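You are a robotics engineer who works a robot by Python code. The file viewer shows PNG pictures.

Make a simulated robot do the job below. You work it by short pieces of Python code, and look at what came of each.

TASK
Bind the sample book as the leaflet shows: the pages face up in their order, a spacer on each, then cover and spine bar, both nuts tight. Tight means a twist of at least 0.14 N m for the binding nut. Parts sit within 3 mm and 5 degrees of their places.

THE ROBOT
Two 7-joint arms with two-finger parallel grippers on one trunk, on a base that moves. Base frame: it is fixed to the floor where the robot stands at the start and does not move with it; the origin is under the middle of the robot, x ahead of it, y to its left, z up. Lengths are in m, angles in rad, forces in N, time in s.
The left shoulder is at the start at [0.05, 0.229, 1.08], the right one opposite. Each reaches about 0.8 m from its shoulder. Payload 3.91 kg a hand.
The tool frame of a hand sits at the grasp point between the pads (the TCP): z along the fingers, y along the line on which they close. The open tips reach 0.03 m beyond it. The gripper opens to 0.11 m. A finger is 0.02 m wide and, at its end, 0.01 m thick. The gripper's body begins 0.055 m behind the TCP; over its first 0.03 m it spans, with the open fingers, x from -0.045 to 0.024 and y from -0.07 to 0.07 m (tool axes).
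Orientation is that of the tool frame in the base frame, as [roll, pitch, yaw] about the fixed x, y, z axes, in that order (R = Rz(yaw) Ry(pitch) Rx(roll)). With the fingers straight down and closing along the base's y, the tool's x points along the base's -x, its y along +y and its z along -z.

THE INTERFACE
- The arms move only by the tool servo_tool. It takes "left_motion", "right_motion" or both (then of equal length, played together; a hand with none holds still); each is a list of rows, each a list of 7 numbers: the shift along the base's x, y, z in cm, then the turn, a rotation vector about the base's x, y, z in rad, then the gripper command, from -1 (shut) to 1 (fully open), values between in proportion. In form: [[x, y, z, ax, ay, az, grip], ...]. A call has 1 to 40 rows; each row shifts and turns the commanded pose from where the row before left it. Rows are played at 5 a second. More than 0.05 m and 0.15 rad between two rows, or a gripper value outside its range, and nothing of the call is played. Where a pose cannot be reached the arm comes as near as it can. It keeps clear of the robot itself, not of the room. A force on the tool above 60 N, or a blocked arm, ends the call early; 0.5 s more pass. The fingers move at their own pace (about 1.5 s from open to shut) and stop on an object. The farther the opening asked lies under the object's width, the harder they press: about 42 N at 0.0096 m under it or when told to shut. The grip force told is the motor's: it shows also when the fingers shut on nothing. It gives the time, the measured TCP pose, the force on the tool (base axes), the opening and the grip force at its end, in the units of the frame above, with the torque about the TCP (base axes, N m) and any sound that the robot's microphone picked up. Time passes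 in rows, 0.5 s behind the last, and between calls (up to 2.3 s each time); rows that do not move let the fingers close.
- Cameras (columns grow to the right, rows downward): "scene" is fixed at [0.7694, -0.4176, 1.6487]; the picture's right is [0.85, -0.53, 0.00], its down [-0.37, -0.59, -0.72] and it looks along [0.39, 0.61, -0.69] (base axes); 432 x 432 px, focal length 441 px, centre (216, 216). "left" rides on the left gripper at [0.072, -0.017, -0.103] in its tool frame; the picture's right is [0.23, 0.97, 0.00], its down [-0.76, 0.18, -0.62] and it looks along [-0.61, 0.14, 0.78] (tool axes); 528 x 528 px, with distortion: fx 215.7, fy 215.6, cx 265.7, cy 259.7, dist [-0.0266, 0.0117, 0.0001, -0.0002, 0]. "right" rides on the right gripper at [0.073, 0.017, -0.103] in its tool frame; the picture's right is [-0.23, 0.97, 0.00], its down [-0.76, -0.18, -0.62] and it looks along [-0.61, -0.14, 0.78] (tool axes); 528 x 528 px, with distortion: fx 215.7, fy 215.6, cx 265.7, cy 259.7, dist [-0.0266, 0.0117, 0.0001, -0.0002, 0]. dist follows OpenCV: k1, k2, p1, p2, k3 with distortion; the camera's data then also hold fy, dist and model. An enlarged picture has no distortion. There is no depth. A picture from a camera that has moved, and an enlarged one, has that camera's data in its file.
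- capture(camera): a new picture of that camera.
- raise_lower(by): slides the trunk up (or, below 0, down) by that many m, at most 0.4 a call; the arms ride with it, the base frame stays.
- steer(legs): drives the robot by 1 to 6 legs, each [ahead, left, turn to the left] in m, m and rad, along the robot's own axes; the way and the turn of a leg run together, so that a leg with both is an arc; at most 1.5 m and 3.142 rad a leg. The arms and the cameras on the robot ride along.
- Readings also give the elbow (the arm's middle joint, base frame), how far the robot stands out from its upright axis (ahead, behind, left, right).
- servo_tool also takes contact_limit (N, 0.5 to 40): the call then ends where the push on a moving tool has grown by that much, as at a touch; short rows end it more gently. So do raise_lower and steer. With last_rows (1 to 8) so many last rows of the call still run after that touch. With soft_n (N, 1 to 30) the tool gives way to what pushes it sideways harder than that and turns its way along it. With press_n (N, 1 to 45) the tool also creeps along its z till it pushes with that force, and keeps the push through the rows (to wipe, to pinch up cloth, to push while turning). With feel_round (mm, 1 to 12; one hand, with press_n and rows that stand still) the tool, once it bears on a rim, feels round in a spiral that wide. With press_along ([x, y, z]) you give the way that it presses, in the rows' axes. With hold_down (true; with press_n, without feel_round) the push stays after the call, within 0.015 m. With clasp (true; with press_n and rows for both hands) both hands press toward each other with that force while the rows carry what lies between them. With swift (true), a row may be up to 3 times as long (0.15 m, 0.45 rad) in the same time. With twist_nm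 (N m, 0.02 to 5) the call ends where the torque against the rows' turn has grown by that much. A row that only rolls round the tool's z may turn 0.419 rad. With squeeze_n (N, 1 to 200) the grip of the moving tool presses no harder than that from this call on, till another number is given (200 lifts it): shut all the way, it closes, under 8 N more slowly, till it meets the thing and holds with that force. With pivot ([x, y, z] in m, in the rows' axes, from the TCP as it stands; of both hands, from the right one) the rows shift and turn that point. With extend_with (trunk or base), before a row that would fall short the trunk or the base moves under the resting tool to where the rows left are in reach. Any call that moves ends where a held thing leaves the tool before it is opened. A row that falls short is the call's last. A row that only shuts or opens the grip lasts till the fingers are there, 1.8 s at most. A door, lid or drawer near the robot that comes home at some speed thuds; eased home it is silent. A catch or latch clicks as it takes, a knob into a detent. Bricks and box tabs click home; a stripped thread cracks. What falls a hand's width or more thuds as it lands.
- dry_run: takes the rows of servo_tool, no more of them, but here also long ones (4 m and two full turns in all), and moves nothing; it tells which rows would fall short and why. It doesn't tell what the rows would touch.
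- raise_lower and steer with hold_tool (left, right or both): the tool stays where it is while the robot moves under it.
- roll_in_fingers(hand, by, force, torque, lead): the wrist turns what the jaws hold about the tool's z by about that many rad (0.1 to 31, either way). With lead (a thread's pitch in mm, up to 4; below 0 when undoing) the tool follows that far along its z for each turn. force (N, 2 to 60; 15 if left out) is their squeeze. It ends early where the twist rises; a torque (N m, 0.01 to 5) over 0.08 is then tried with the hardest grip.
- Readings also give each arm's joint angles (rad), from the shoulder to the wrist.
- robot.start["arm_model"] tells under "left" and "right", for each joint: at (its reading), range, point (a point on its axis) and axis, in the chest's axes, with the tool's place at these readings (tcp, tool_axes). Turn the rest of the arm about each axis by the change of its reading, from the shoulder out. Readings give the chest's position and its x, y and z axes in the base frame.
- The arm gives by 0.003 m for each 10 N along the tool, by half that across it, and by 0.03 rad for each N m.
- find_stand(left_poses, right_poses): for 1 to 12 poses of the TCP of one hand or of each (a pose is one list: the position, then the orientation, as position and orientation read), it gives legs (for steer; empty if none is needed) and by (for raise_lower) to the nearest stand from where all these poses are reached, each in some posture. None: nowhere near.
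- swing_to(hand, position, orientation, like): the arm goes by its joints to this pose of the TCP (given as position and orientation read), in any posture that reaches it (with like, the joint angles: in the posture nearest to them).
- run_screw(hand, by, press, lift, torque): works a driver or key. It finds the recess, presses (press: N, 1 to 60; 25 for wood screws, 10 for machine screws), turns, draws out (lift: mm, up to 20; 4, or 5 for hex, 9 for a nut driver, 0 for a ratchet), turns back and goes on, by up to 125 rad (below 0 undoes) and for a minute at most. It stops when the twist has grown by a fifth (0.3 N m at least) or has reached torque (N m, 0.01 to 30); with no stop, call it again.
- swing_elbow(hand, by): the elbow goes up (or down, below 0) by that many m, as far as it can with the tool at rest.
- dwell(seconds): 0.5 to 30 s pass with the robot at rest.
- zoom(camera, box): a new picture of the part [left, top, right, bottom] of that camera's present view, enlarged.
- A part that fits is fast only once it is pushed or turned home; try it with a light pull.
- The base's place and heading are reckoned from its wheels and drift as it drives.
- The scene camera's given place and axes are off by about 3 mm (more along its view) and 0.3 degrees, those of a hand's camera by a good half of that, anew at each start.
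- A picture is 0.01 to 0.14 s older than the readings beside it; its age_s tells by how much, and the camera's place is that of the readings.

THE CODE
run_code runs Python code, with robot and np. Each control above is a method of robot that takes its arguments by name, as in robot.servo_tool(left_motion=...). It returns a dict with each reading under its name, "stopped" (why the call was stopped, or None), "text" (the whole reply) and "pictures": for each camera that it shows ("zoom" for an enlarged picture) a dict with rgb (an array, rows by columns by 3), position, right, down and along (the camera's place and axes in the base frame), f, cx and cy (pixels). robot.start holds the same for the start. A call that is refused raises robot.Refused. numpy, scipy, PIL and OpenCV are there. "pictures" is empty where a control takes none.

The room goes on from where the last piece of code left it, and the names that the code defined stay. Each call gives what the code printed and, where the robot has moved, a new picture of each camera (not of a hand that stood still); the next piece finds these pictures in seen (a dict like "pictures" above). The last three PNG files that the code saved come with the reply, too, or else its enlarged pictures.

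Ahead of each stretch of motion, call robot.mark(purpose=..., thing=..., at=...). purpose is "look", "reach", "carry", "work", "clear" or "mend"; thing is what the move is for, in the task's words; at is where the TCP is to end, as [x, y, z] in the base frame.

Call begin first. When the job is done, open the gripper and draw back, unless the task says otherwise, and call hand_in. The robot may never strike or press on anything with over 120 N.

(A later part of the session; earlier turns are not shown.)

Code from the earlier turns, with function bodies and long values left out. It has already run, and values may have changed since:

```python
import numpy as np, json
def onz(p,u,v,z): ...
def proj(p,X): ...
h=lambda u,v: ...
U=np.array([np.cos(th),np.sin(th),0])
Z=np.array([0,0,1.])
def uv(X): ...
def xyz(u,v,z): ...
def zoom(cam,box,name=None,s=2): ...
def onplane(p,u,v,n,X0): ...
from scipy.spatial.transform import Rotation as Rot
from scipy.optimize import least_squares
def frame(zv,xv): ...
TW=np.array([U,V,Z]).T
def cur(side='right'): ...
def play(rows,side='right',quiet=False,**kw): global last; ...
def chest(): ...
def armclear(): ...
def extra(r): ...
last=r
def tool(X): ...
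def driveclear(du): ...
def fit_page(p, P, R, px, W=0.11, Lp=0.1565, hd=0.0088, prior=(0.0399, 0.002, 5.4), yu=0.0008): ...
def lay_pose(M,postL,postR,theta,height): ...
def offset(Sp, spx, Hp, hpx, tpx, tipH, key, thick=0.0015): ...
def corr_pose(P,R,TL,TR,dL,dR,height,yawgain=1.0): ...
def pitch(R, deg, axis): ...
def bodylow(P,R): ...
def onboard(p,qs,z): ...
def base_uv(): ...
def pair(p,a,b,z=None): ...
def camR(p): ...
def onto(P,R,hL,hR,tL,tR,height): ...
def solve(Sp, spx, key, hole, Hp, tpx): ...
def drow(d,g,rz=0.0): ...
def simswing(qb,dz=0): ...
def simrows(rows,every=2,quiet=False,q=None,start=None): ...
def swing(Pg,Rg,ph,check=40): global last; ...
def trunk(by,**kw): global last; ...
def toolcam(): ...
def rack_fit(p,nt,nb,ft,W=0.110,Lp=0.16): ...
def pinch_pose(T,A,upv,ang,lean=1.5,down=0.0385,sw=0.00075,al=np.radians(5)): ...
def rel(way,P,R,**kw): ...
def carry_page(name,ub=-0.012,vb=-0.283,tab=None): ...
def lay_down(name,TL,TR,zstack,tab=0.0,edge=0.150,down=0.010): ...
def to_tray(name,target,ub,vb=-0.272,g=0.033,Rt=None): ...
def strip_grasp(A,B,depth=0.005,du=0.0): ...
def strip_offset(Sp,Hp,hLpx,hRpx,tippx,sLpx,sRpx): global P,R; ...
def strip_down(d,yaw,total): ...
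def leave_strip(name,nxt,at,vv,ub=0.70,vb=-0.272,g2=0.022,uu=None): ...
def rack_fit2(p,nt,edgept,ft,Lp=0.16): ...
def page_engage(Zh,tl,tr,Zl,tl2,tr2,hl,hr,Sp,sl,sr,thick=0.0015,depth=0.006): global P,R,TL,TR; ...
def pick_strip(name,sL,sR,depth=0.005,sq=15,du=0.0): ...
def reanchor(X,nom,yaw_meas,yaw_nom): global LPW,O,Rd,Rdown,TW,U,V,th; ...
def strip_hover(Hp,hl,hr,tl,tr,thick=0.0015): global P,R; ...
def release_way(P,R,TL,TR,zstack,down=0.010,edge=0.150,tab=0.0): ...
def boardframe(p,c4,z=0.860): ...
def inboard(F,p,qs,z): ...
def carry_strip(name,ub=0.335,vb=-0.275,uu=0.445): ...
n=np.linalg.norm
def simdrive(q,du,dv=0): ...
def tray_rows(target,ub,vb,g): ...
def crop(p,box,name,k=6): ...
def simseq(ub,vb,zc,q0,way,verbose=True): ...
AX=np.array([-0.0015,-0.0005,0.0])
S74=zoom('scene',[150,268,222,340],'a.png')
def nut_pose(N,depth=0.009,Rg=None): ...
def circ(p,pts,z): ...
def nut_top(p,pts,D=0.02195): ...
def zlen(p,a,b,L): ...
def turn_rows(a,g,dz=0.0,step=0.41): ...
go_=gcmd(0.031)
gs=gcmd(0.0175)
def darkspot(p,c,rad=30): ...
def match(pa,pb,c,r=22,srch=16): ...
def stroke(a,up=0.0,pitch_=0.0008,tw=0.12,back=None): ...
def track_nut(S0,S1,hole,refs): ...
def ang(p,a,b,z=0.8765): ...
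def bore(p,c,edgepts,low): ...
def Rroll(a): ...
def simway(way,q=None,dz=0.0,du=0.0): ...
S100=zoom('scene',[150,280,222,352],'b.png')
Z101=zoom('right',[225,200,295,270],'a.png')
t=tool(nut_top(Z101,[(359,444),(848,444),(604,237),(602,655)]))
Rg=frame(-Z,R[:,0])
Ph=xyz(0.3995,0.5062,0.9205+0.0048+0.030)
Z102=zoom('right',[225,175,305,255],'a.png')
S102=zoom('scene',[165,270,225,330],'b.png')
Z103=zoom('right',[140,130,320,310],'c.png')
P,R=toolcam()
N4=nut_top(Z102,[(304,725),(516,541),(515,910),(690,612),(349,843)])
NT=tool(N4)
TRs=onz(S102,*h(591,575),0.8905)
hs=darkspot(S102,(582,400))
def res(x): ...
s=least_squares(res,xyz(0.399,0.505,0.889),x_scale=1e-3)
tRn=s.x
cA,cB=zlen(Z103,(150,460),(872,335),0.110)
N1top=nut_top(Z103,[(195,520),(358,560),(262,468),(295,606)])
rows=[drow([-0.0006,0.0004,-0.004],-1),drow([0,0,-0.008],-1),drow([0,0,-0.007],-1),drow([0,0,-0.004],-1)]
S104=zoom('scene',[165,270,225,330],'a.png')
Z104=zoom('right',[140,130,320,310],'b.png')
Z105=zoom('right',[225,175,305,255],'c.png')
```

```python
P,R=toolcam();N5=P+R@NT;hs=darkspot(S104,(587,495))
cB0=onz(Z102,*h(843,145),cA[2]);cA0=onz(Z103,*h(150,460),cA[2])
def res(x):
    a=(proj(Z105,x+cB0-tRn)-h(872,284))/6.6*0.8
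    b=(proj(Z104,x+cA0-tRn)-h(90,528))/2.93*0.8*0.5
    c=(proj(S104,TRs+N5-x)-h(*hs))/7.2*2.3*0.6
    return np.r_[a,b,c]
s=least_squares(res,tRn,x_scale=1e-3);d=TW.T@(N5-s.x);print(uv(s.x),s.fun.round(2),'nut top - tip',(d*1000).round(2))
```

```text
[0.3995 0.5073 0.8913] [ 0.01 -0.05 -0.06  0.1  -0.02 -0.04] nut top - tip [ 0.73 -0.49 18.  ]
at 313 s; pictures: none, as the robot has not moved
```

```python
P0=cur()[0]
rows=[drow([-0.0007,0.0004,-0.001],-1),drow([0,0,-0.0012],-1)]+[drow([0,0,-0.0012],-1)]*11
r=play(rows,contact_limit=3);print(r['stopped'],(TW.T@(cur()[0]-P0)*1000).round(1))
S106=zoom('scene',[165,270,225,330],'a.png');Z106=zoom('right',[140,130,320,310],'b.png')
print(darkspot(S106,(590,535)),[(proj(S106,TRs+Z*z)*2).round(1) for z in (0.004,0.008,0.012)],match(S104,S106,(130,452)))
```

```text
right_position=[1.0535, 0.0419, 0.9209]; right_orientation=[-3.139, 0.001, 0.851]; right_elbow=[0.8936, 0.2468, 1.2634]; right_joint angles=[0.45, 2.011, -2.051, 0.981, -0.01, 0.986, -1.758]; right_wrist_force=[0.0, -0.8, 0.2]; right_moment=[-0.05, -0.01, -0.04]; right_gripper_width=0.0222; right_grip_force=24.8; robot x, y, heading=[0.5056, 0.5937, 0.857]; chest position=[0.5077, 0.5922, 1.1604]; stands out=[0.576, 0.295, 0.457, 0.829]; stopped=stopped in row 11 (right hand): the force on the tool changed by as much as was asked; the commanded pose now lies on the row's line, as far along as the tool got
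   TCP uv [0.3991 0.5065 0.9209] elbow uv [0.4499 0.2517 1.2634] base uv [ 0.4594 -0.2687] -0.15
   >> ["right joints allow a turn about the tool's z of: [5.061, -1.571]", 'stops so far: 1', "stopped in row 11 (right hand): the force on the tool changed by as much as was asked; the commanded pose now lies on the row's line, as far along as the tool got"]
stopped in row 11 (right hand): the force on the tool changed by as much as was asked; the commanded pose now lies on the row's line, as far along as the tool got [ -2.4   0.1 -11.3]
[585.0654316  540.20681659] [array([590. , 558.1]), array([589.5, 541.6]), array([589.1, 525.1])] (array([-6. , -0.5]), 1.0)
at 316 s; pictures: scene, right, a.png, b.png
```

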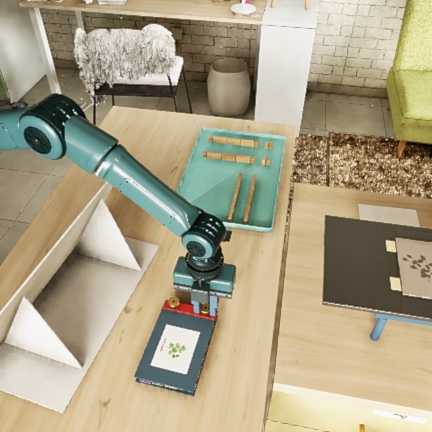

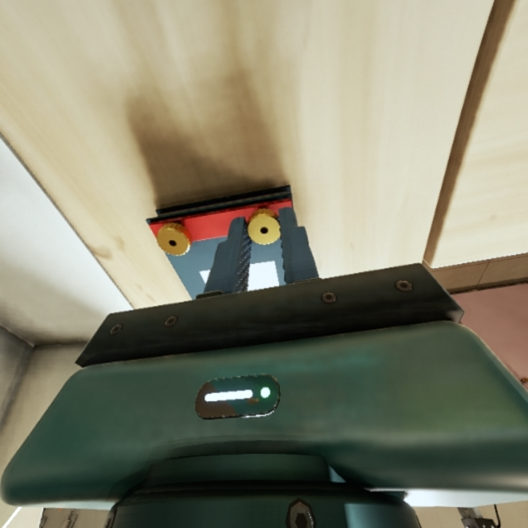

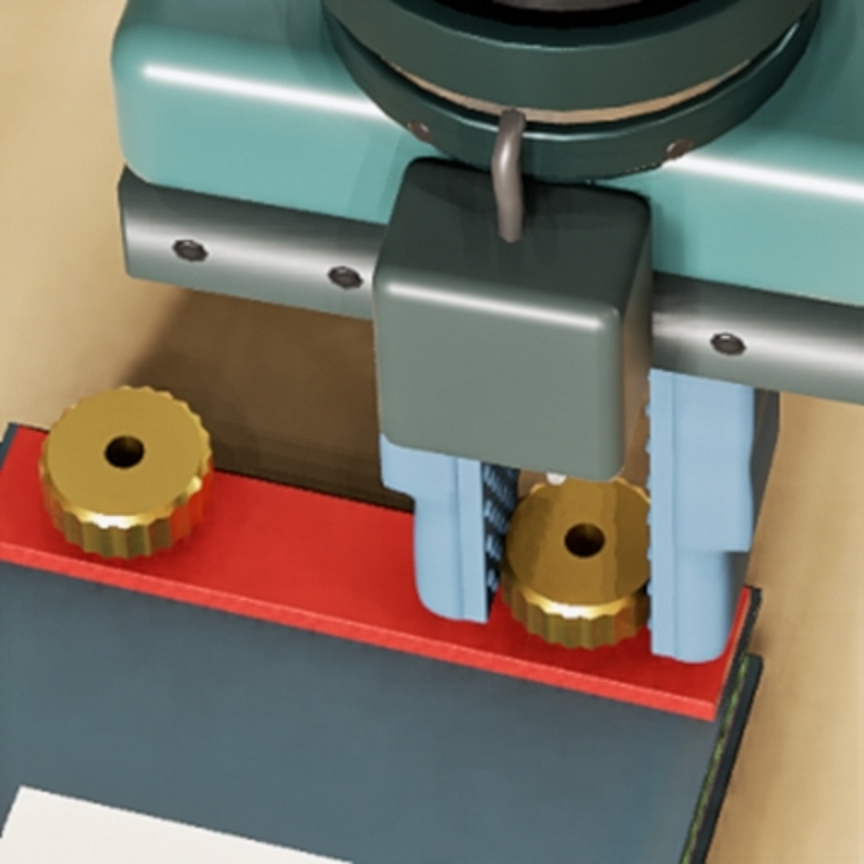

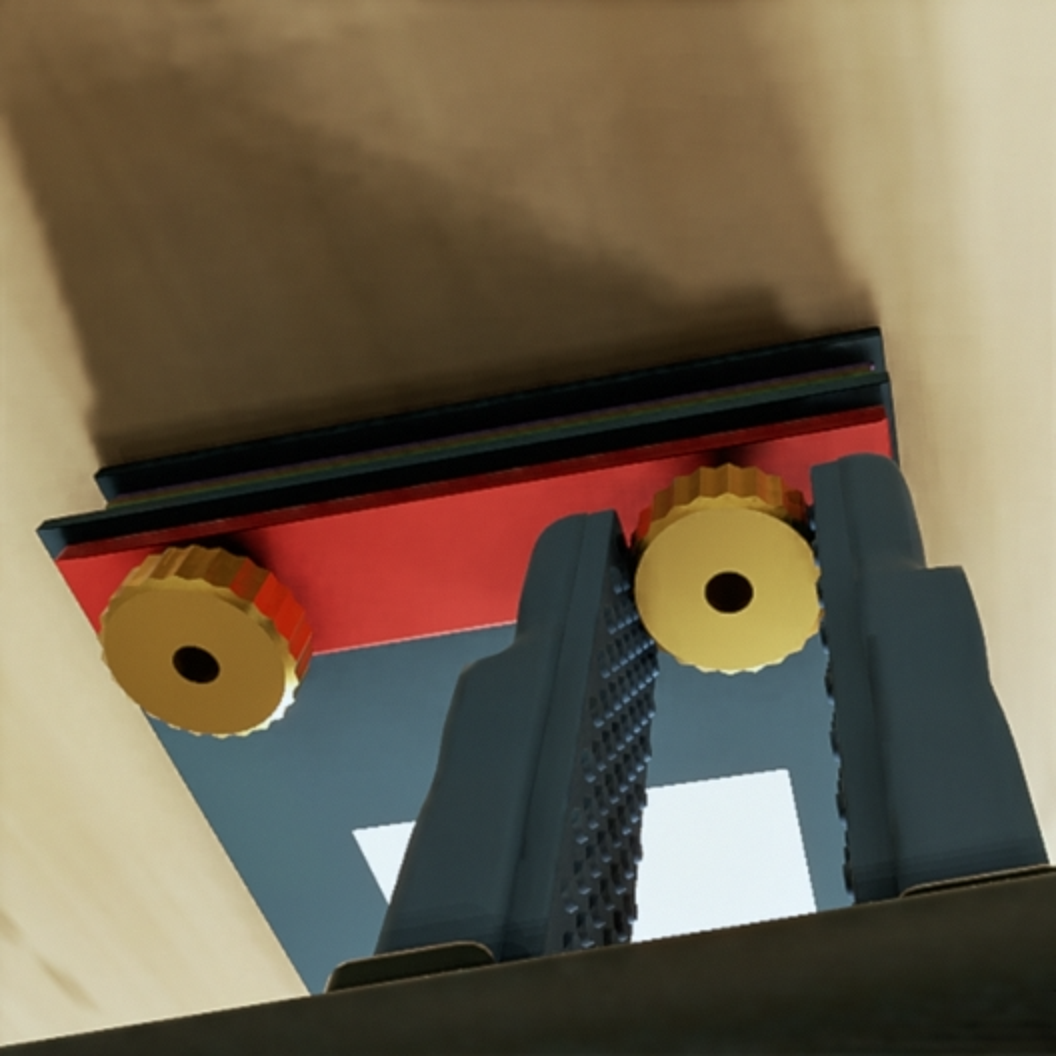

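```python
def stroke2(a,back,pre=0.0012,step=0.41,tw=0.1,close=True,up=0.0,check=30):
    fw=turn_rows(-a,gs,dz=-0.0008*a/2/np.pi,step=step);fw[0][2]-=pre*100;fw[-1][2]+=pre*100
    rows=([[0,0,0,0,0,0,gs]] if close else [])+fw+[[0,0,0,0,0,0,go_]]+turn_rows(back,go_,dz=up)
    s=simrows(rows,quiet=True);assert s['minclear']>check and len(rows)<=40,s
    r=play(rows,quiet=True,twist_nm=tw,squeeze_n=200)
    print(r['time'],r['stopped'],'TCP',uv(cur()[0]),'F',r['right_wrist_force'],'M',r['right_moment'],'q7',r['right_joint angles'][6],'minclear',s['minclear'],armclear());return r
robot.mark(purpose='work',thing='nut',at=(cur()[0]-0.0035*Z).tolist())
Sp=S106;hole=darkspot(S106,(585,540));h1=darkspot(S106,(124,451));tot=0
for a,b,cl in [(3.8,4.5,False),(4.5,4.5,True),(4.5,4.5,True),(4.5,4.5,True)]:
    r=stroke2(a,b,close=cl);tot+=a
    Sn=zoom('scene',[165,270,225,330],'a.png');hn=darkspot(Sn,hole);h1n=darkspot(Sn,h1);ms=match(Sp,Sn,(40,790),r=18)
    print('   total',tot,'hole',hn.round(1),'nut 1',h1n.round(1),ms);hole,h1,Sp=hn,h1n,Sn
    if r['stopped'] or n(ms[0])>12 or ms[1]<0.9: break
Z107=zoom('right',[225,195,305,275],'b.png')
```

```text
>> ["right joints allow a turn about the tool's z of: [5.76, -0.873]", 'stops so far: 1']
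321.6 None TCP [0.3991 0.5065 0.921 ] F [0.0, -0.8, -0.9] M [-0.02, -0.02, -0.05] q7 -2.381 minclear 42 {'clear': 55, 'swivel': np.float64(9.2), 'D': np.float64(0.557)}
   total 3.8 hole [580.5 548.9] nut 1 [121.2 456.7] (array([0., 6.]), 1.0)
   >> ["right joints allow a turn about the tool's z of: [5.76, -0.873]", 'stops so far: 1']
327.6 None TCP [0.3998 0.5065 0.922 ] F [-0.5, -0.1, -0.8] M [-0.01, -0.01, 0.01] q7 -2.374 minclear 42 {'clear': 54, 'swivel': np.float64(9.6), 'D': np.float64(0.558)}
   total 8.3 hole [582.9 541.8] nut 1 [123.7 447.8] (array([  3., -10.]), 1.0)
   >> ["right joints allow a turn about the tool's z of: [5.76, -0.873]", 'stops so far: 1']
333.9 None TCP [0.3995 0.5056 0.9207] F [-0.1, 0.6, 0.1] M [0.01, -0.01, 0.04] q7 -2.377 minclear 42 {'clear': 54, 'swivel': np.float64(9.8), 'D': np.float64(0.557)}
   total 12.8 hole [581.7 549.4] nut 1 [122.8 451.7] (array([14.,  8.]), 1.0)
at 334 s; pictures: scene, right, a.png, b.png
```

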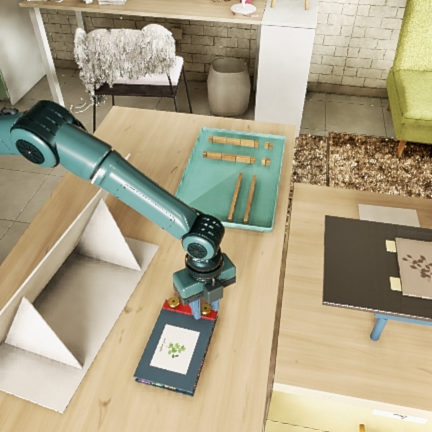

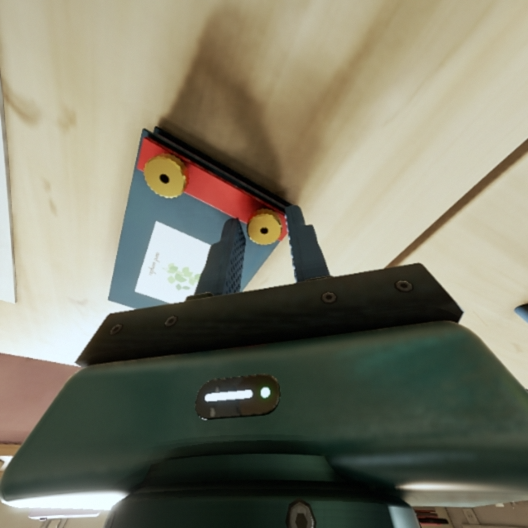

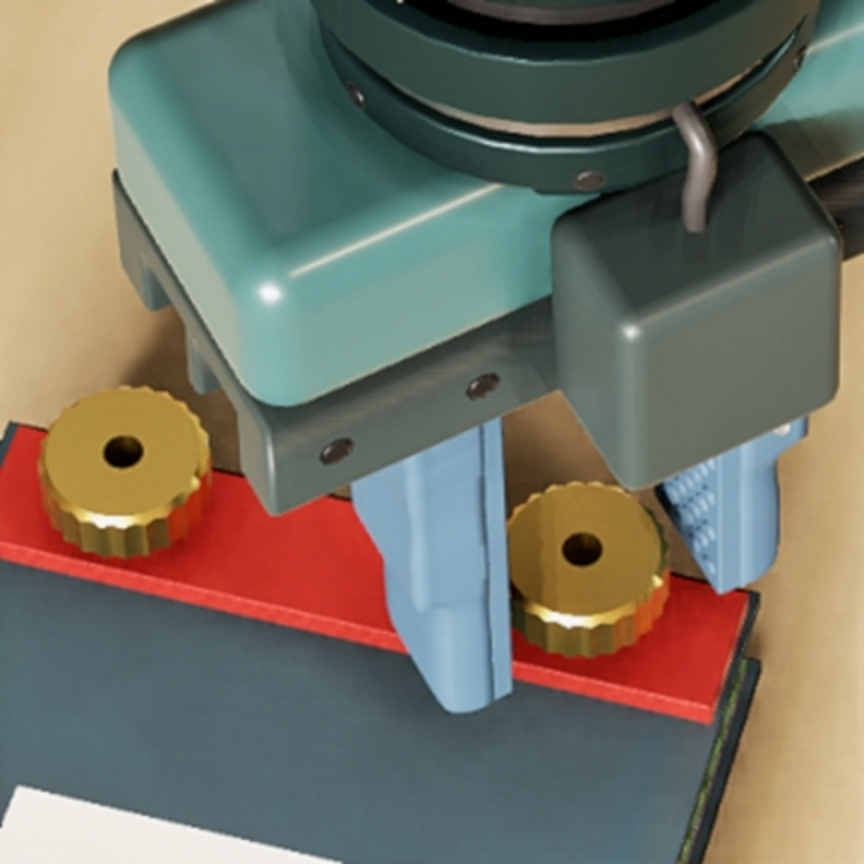

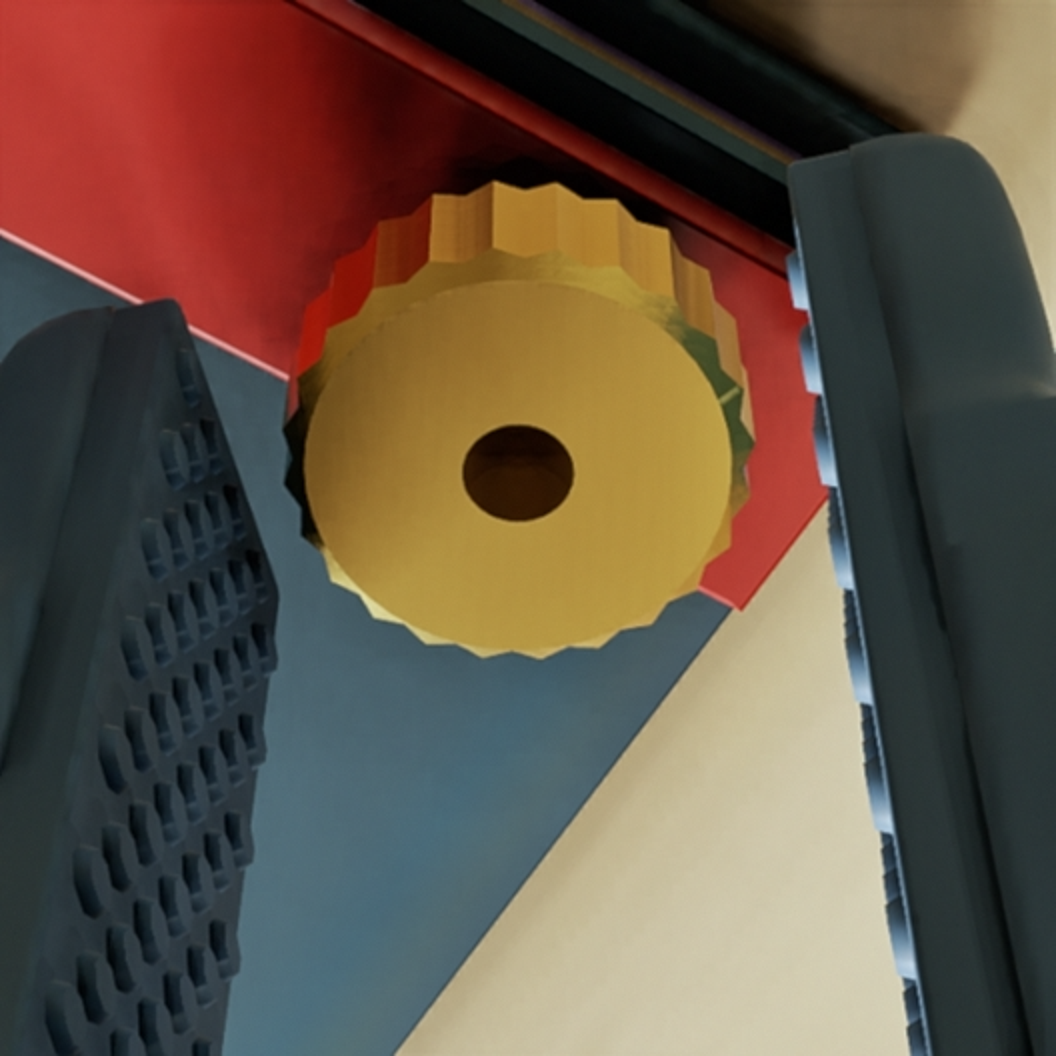

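```python
def fine_edge(p,x0,x1,yfun,sign,half=7):
    im=p['rgb'].astype(float);ch=im[...,0]-im[...,2];pts=[]
    for x in range(int(x0/2),int(x1/2),3):
        y=int(yfun(x*2)/2);col=ch[y-half:y+half+1,x];gcol=np.clip(sign*np.diff(col),0,None)**2
        pts.append((x,y-half+0.5+(gcol*np.arange(len(gcol))).sum()/gcol.sum()))
    return np.array(pts)
def nut_diff(c1,c2):
    S=zoom('scene',[160,275,224,339],'a.png')
    a=darkspot(S,c1);b=darkspot(S,c2);return S,a,b
S108,a,b=nut_diff((183,357),(612,448));print(a,b)
e=fine_edge(S108,80,700,lambda x:455+(x-68)*0.232,-1);k=np.polyfit(e[:,0],e[:,1],1);print(k,np.std(e[:,1]-np.polyval(k,e[:,0])))
def dh_nuts(S,a,b,e):
    k=np.polyfit(e[:,0],e[:,1],1);A_,B_=[onz(S,x,np.polyval(k,x),0.8765) for x in (e[0,0],e[-1,0])];E_=(B_-A_)/n(B_-A_);N_=np.cross(Z,E_)
    n1=onz(S,*h(*a),0.8945);n2=onplane(S,*h(*b),N_,n1);return n2[2]-n1[2],n((n2-n1)[:2])
print(dh_nuts(S108,a,b,e))
```

```text
[182.46442454 356.03548807] [612.7851816 447.5801698]
code179:5: RuntimeWarning: invalid value encountered in scalar divide
  pts.append((x,y-half+0.5+(gcol*np.arange(len(gcol))).sum()/gcol.sum()))
[nan nan] nan
(np.float64(nan), np.float64(nan))
at 334 s; pictures: a.png
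```

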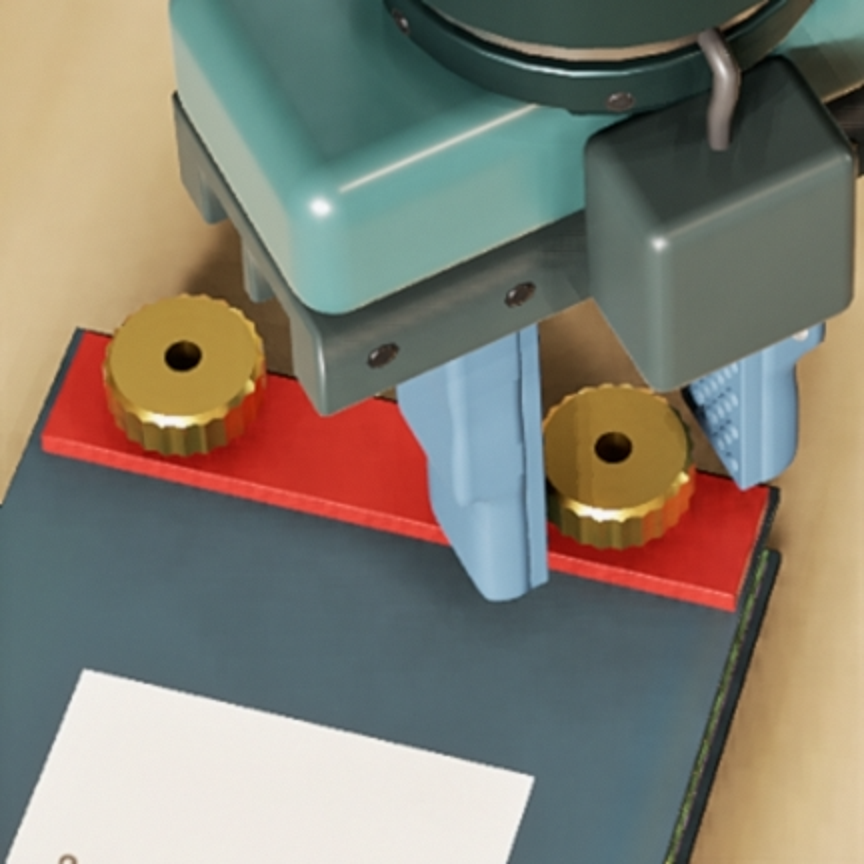

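```python
def labelframe(S,a,b):
    A_,B_=onz(S,*h(*a),0.8765),onz(S,*h(*b),0.8765);e=(B_-A_)/n(B_-A_);return (A_+B_)/2,np.array([e,np.cross(Z,e),Z]).T
o,F=labelframe(S74,(195,674),(602,752));tLl=F.T@(onz(S74,*h(277,412),0.8905)-o);tRl=F.T@(onz(S74,*h(661,485),0.8905)-o)
o,F=labelframe(S100,(201,535),(603,630));print(tRl.round(4),(F.T@(onz(S100,*h(676,360),0.8905)-o)).round(4))
def heights(S,la,lb,a,b):
    o,F=labelframe(S,la,lb);return [round((onplane(S,*h(*q),F[:,1],o+F@t)[2]-0.8905)*1000,2) for q,t in ((a,tLl),(b,tRl))]
print(heights(S108,(83,669),(534,776),a,b))
```

```text
[0.0351 0.0439 0.014 ] [0.0352 0.0448 0.014 ]
[np.float64(5.3), np.float64(7.59)]
at 334 s; pictures: none, as the robot has not moved
```

```python
Sp=S108;ref=np.array([83.,669.])
for a_,b_,pre,step in [(4.5,4.5,0.0018,0.41),(4.5,4.5,0.0027,0.3)]:
    r=stroke2(a_,b_,pre=pre,step=step);tot+=a_
    Sn=zoom('scene',[160,275,224,339],'a.png');ms=match(Sp,Sn,ref);ref=ref+ms[0];a=darkspot(Sn,a);b=darkspot(Sn,b)
    print('   total',tot,a.round(1),b.round(1),ms);Sp=Sn
    if r['stopped'] or n(ms[0])>14 or ms[1]<0.9: break
S109=Sn;Z109=zoom('right',[225,195,305,275],'b.png')
```

```text
>> ["right joints allow a turn about the tool's z of: [5.76, -0.873]", 'stops so far: 1']
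340.0 None TCP [0.3989 0.5067 0.9197] F [0.2, -0.4, 0.3] M [0.01, -0.02, -0.04] q7 -2.384 minclear 42 {'clear': 52, 'swivel': np.float64(9.0), 'D': np.float64(0.556)}
   total 17.3 [183.2 356.6] [613.6 450.8] (array([0. , 0.5]), 1.0)
   >> ["right joints allow a turn about the tool's z of: [5.76, -0.873]", 'stops so far: 1']
346.9 None TCP [0.3985 0.5065 0.9195] F [0.1, -0.7, 0.6] M [-0.01, -0.02, 0.0] q7 -2.384 minclear 39 {'clear': 54, 'swivel': np.float64(9.0), 'D': np.float64(0.556)}
   total 21.8 [185.1 353.7] [615.  450.5] (array([ 1., -3.]), 1.0)
at 347 s; pictures: scene, a.png, b.png
```

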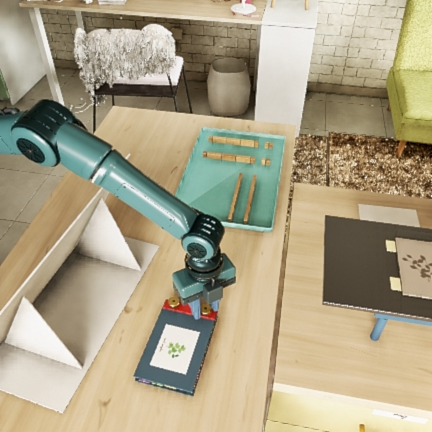

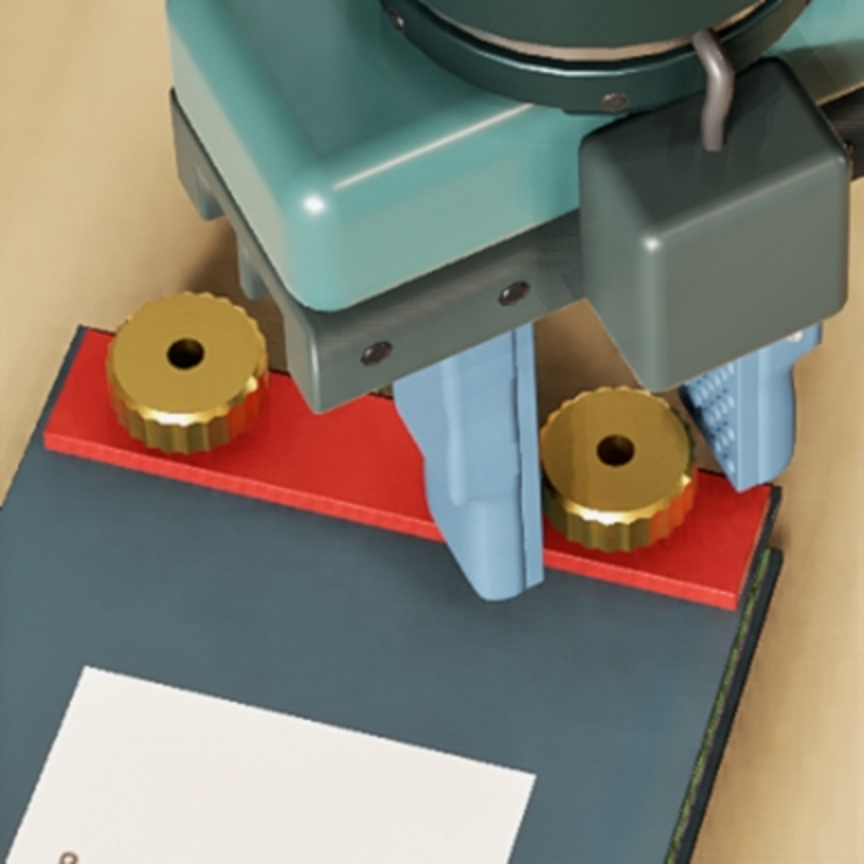

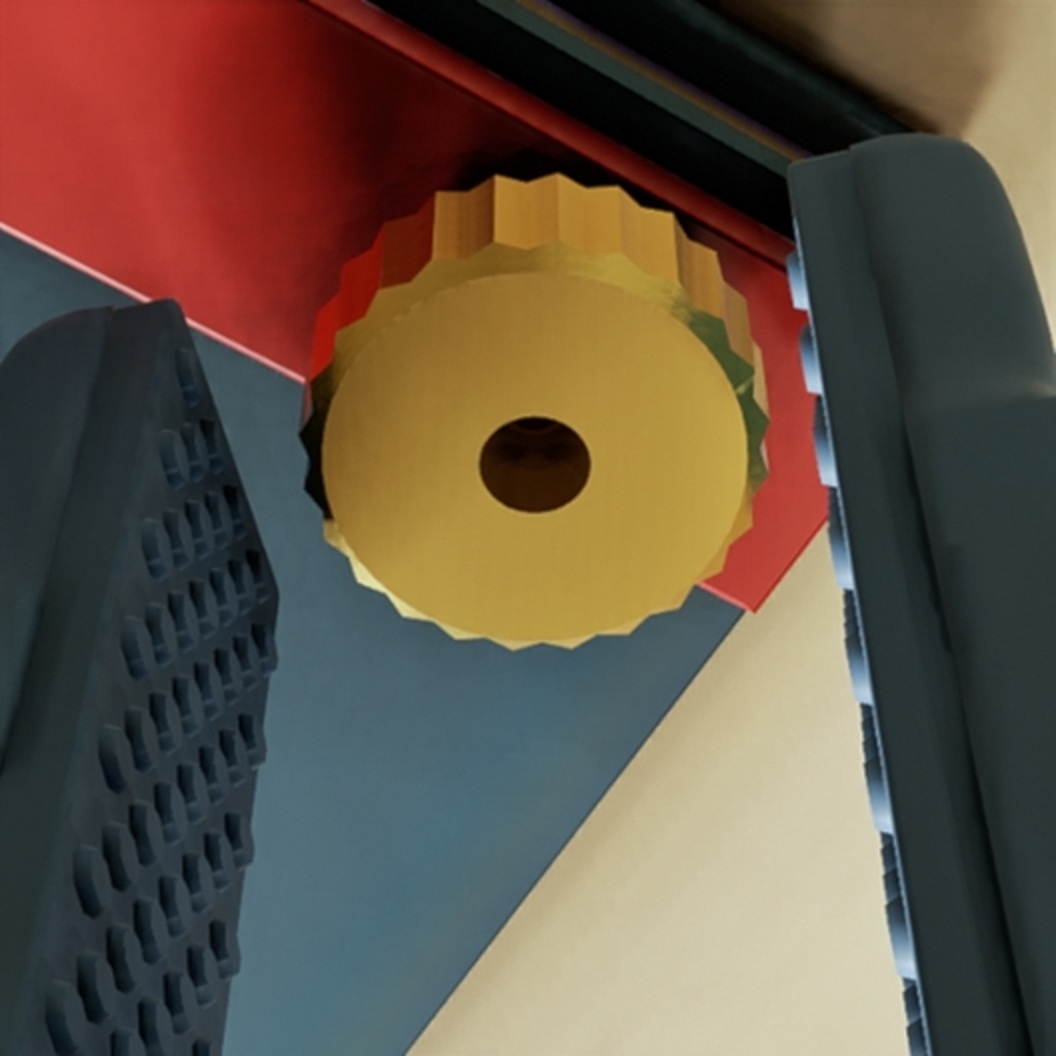

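```python
r=play([[0,0,0,0,0,0,-1]],quiet=True)
q7=last['right_joint angles'][6];R0=cur()[1]
rows=[[0,0,0,0,0,-0.1,-1]]+[[0,0,0,0,0,-0.25,-1]]*8+[[0,0,0,0,0,-0.15,-1]]+[[0,0,0,0,0,-0.1,-1]]*22
print(simrows(rows,quiet=True))
r=play(rows,press_n=12,twist_nm=0.12);print(armclear())
print('turned',(-Rot.from_matrix(cur()[1]@R0.T).as_rotvec()[2])%(2*np.pi))
S110=zoom('scene',[120,285,240,405],'a.png');Z110=zoom('right',[150,100,370,320],'b.png')
```

```text
>> ["right joints allow a turn about the tool's z of: [5.76, -0.873]", 'stops so far: 1']
{'rows': 32, 'minclear': 42, 'swivel': -35, 'maxD': np.float64(0.558), 'q': array([-0.26,  1.88, -1.94,  0.98,  0.71,  1.08,  1.66])}
right_position=[1.0554, 0.0407, 0.919]; right_orientation=[-3.137, -0.007, -2.071]; right_elbow=[0.9408, 0.2848, 1.2457]; right_joint angles=[-0.087, 1.906, -1.979, 0.983, 0.553, 1.031, 0.906]; right_wrist_force=[0.8, 1.2, 2.1]; right_moment=[0.05, 0.07, -0.2]; right_gripper_width=0.0217; right_grip_force=42.6; robot x, y, heading=[0.5056, 0.5937, 0.857]; chest position=[0.5088, 0.5933, 1.1617]; stands out=[0.577, 0.295, 0.457, 0.833]; stopped=stopped in row 25 (right hand): the torque grew by the amount asked; the commanded pose is now the measured one
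   TCP uv [0.3994 0.5088 0.919 ] elbow uv [0.5095 0.2626 1.2457] base uv [ 0.4594 -0.2687] -0.15
   >> ["right joints allow a turn about the tool's z of: [2.269, -4.363]", 'stops so far: 1', 'stopped in row 25 (right hand): the torque grew by the amount asked; the commanded pose is now the measured one']
{'clear': 47, 'swivel': np.float64(-27.1), 'D': np.float64(0.557)}
turned 3.6260205862118946
at 353 s; pictures: scene, right, a.png, b.png
```

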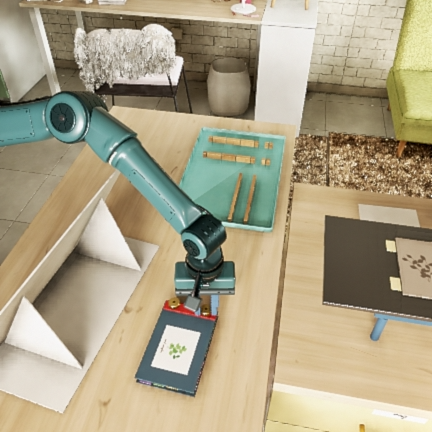

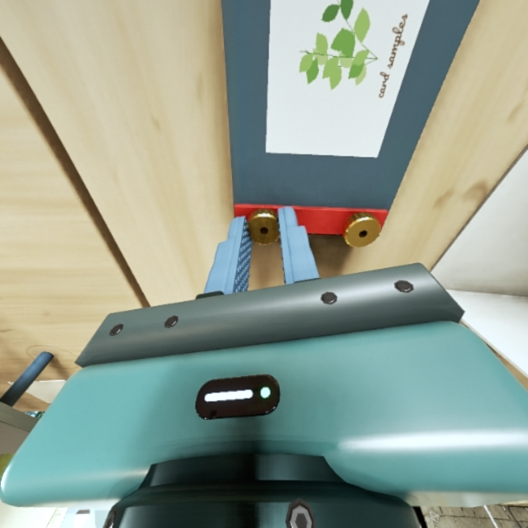

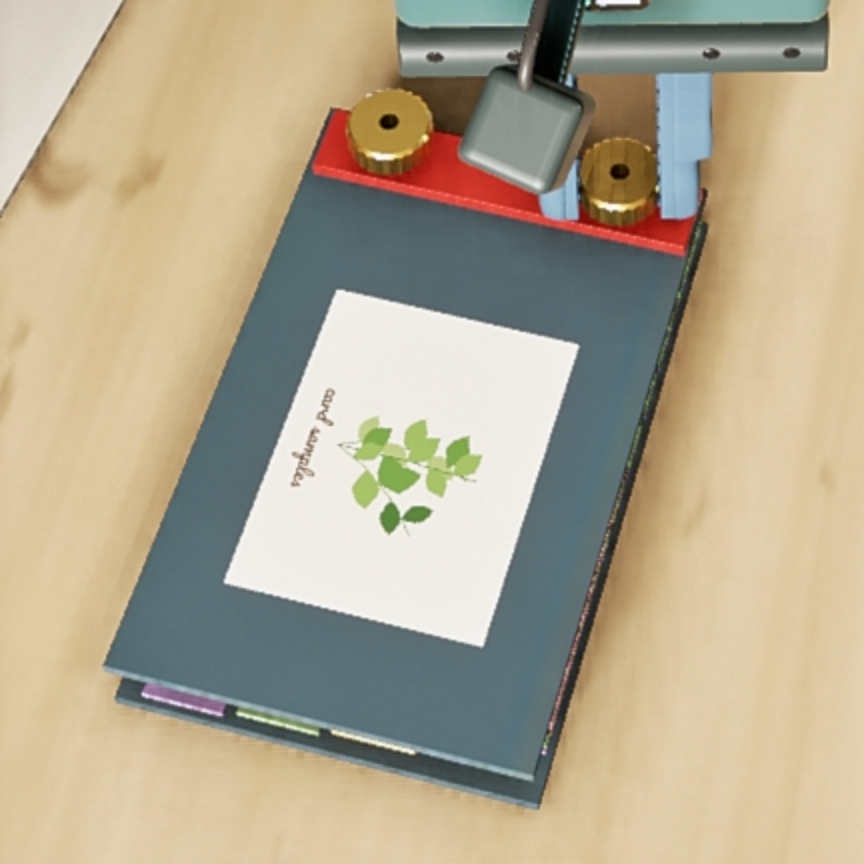

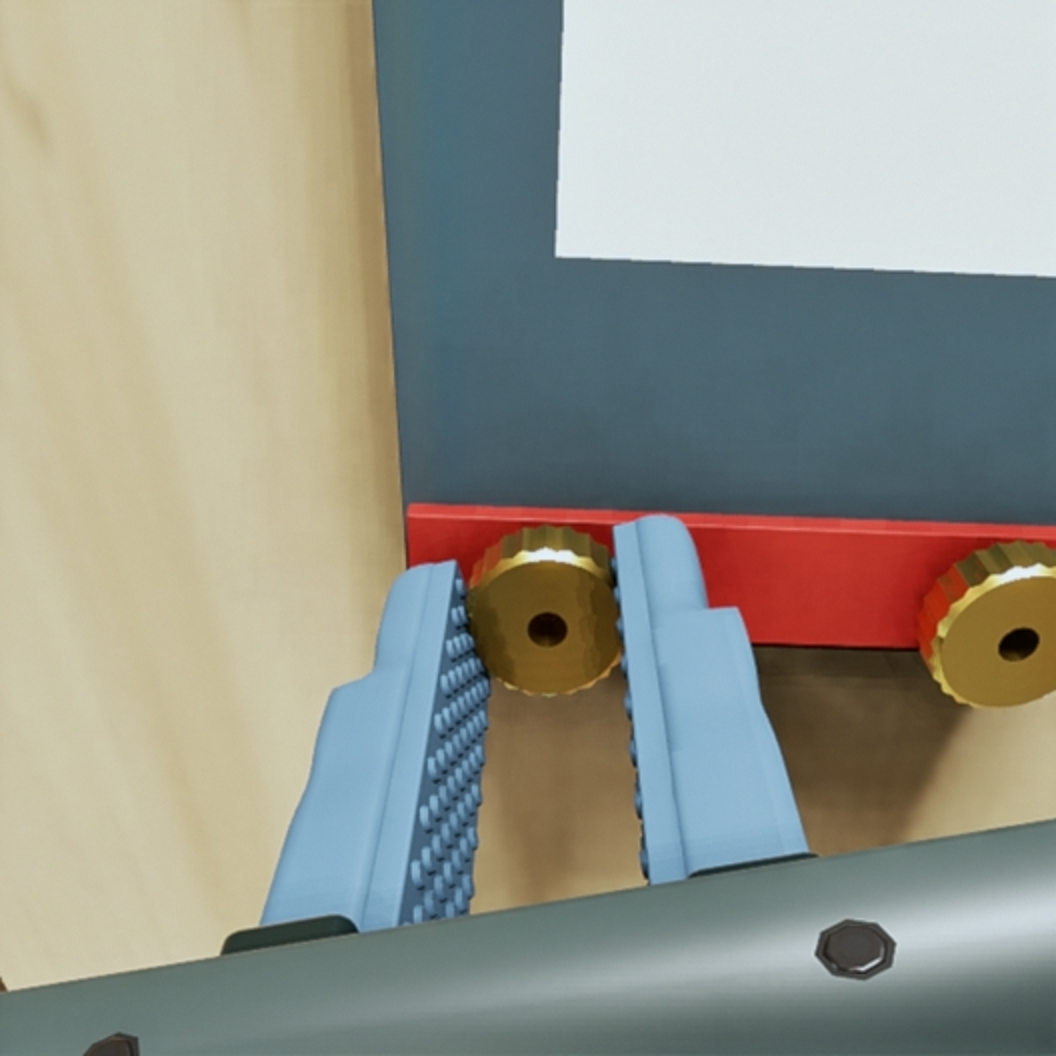

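```python
R0=cur()[1]
rows=[[0,0,0,0,0,-0.01,-1]]*2+[[0,0,0,0,0,-0.015,-1]]*5+[[0,0,0,0,0,0,-1]]*4
r=play(rows,press_n=14,twist_nm=0.50,hold_down=True);print(r['stopped'],'turned',-Rot.from_matrix(cur()[1]@R0.T).as_rotvec()[2])
print([l for l in r['text'].split('\n') if 'mean' in l or 'moment' in l or 'sound' in l])
S111=zoom('scene',[120,285,240,405],'a.png');Z111=zoom('right',[150,100,370,320],'b.png')
print([match(S110,S111,c) for c in [(224,582),(484,646),(579,345)]],match(Z110,Z111,(556,256),srch=30))
```

```text
right_position=[1.0555, 0.0403, 0.9186]; right_orientation=[-3.132, -0.008, -2.146]; right_elbow=[0.941, 0.2823, 1.2424]; right_joint angles=[-0.099, 1.895, -1.977, 0.972, 0.564, 1.031, 0.981]; right_wrist_force=[0.1, 2.6, 14.4]; right_moment=[0.12, 0.11, 0.16]; right_gripper_width=0.0218; right_grip_force=41.8; robot x, y, heading=[0.5056, 0.5937, 0.857]; chest position=[0.5077, 0.594, 1.1627]; stands out=[0.577, 0.295, 0.459, 0.832]; stopped=None
   TCP uv [0.3991 0.5091 0.9186] elbow uv [0.5077 0.2644 1.2424] base uv [ 0.4594 -0.2687] -0.15
   >> ["right joints allow a turn about the tool's z of: [2.094, -4.538]", 'stops so far: 1']
None turned 0.07496233782830292
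['left_mean force: [-0.16, 0.04, -0.24]', 'left_moment: [0.02, -0.02, -0.01]', 'right_mean force: [-0.85, 2.58, 13.7]', 'right_moment: [0.12, 0.11, 0.16]']
[(array([1. , 1.5]), 1.0), (array([1., 2.]), 1.0), (array([1. , 1.5]), 1.0)] (array([-26.,   0.]), 1.0)
at 356 s; pictures: scene, right, a.png, b.png
```

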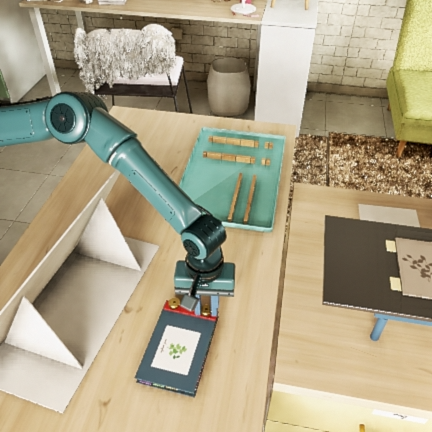

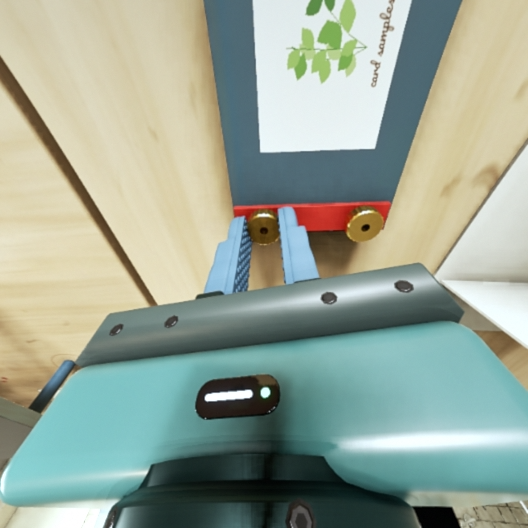

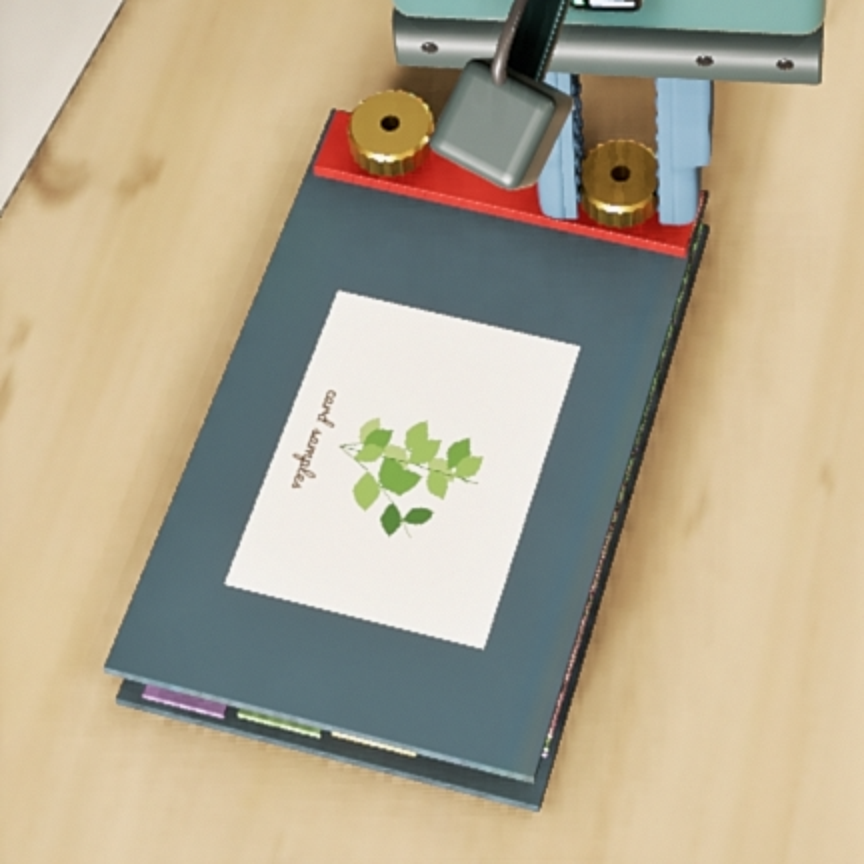

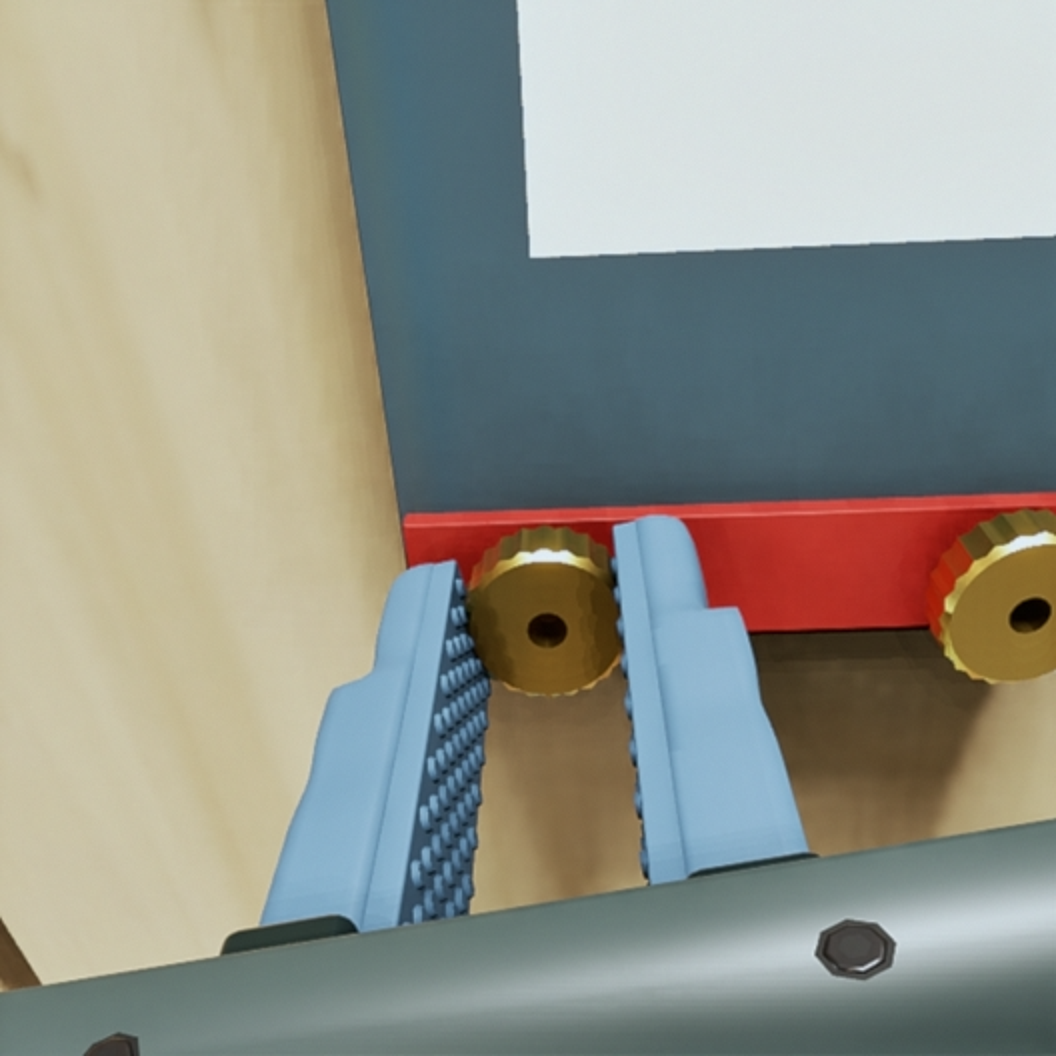

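```python
R0=cur()[1]
rows=[[0,0,0,0,0,-0.015,-1]]*6+[[0,0,0,0,0,0,-1]]*4
r=play(rows,press_n=14,twist_nm=0.2,hold_down=True);print(r['stopped'],'turned',-Rot.from_matrix(cur()[1]@R0.T).as_rotvec()[2])
print([l for l in r['text'].split('\n') if 'mean' in l or 'moment' in l or 'sound' in l])
S112=zoom('scene',[120,285,240,405],'a.png');Z112=zoom('right',[150,100,370,320],'b.png')
print([match(S111,S112,c) for c in [(225,584),(485,648),(580,346)]],match(Z111,Z112,(530,256),srch=40))
```

```text
right_position=[1.0547, 0.0396, 0.9181]; right_orientation=[-3.128, -0.009, -2.235]; right_elbow=[0.9443, 0.2858, 1.2428]; right_joint angles=[-0.113, 1.894, -1.976, 0.974, 0.579, 1.031, 1.061]; right_wrist_force=[1.6, 1.0, 14.6]; right_moment=[0.05, 0.05, 0.23]; right_gripper_width=0.0218; right_grip_force=41.6; robot x, y, heading=[0.5056, 0.5937, 0.857]; chest position=[0.5079, 0.5937, 1.1627]; stands out=[0.577, 0.295, 0.458, 0.831]; stopped=None
   TCP uv [0.3981 0.509  0.9181] elbow uv [0.5125 0.2646 1.2428] base uv [ 0.4594 -0.2687] -0.15
   >> ["right joints allow a turn about the tool's z of: [2.094, -4.538]", 'stops so far: 1']
None turned 0.08896587429995337
['left_mean force: [0.22, -0.1, -0.04]', 'left_moment: [0.0, 0.0, 0.03]', 'right_mean force: [0.7, 1.52, 13.73]', 'right_moment: [0.05, 0.05, 0.23]']
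[(array([-2. , -0.5]), 1.0), (array([-2.5,  1. ]), 1.0), (array([0. , 1.5]), 1.0)] (array([-29.5,   2.5]), 0.99)
at 359 s; pictures: scene, right, a.png, b.png
```

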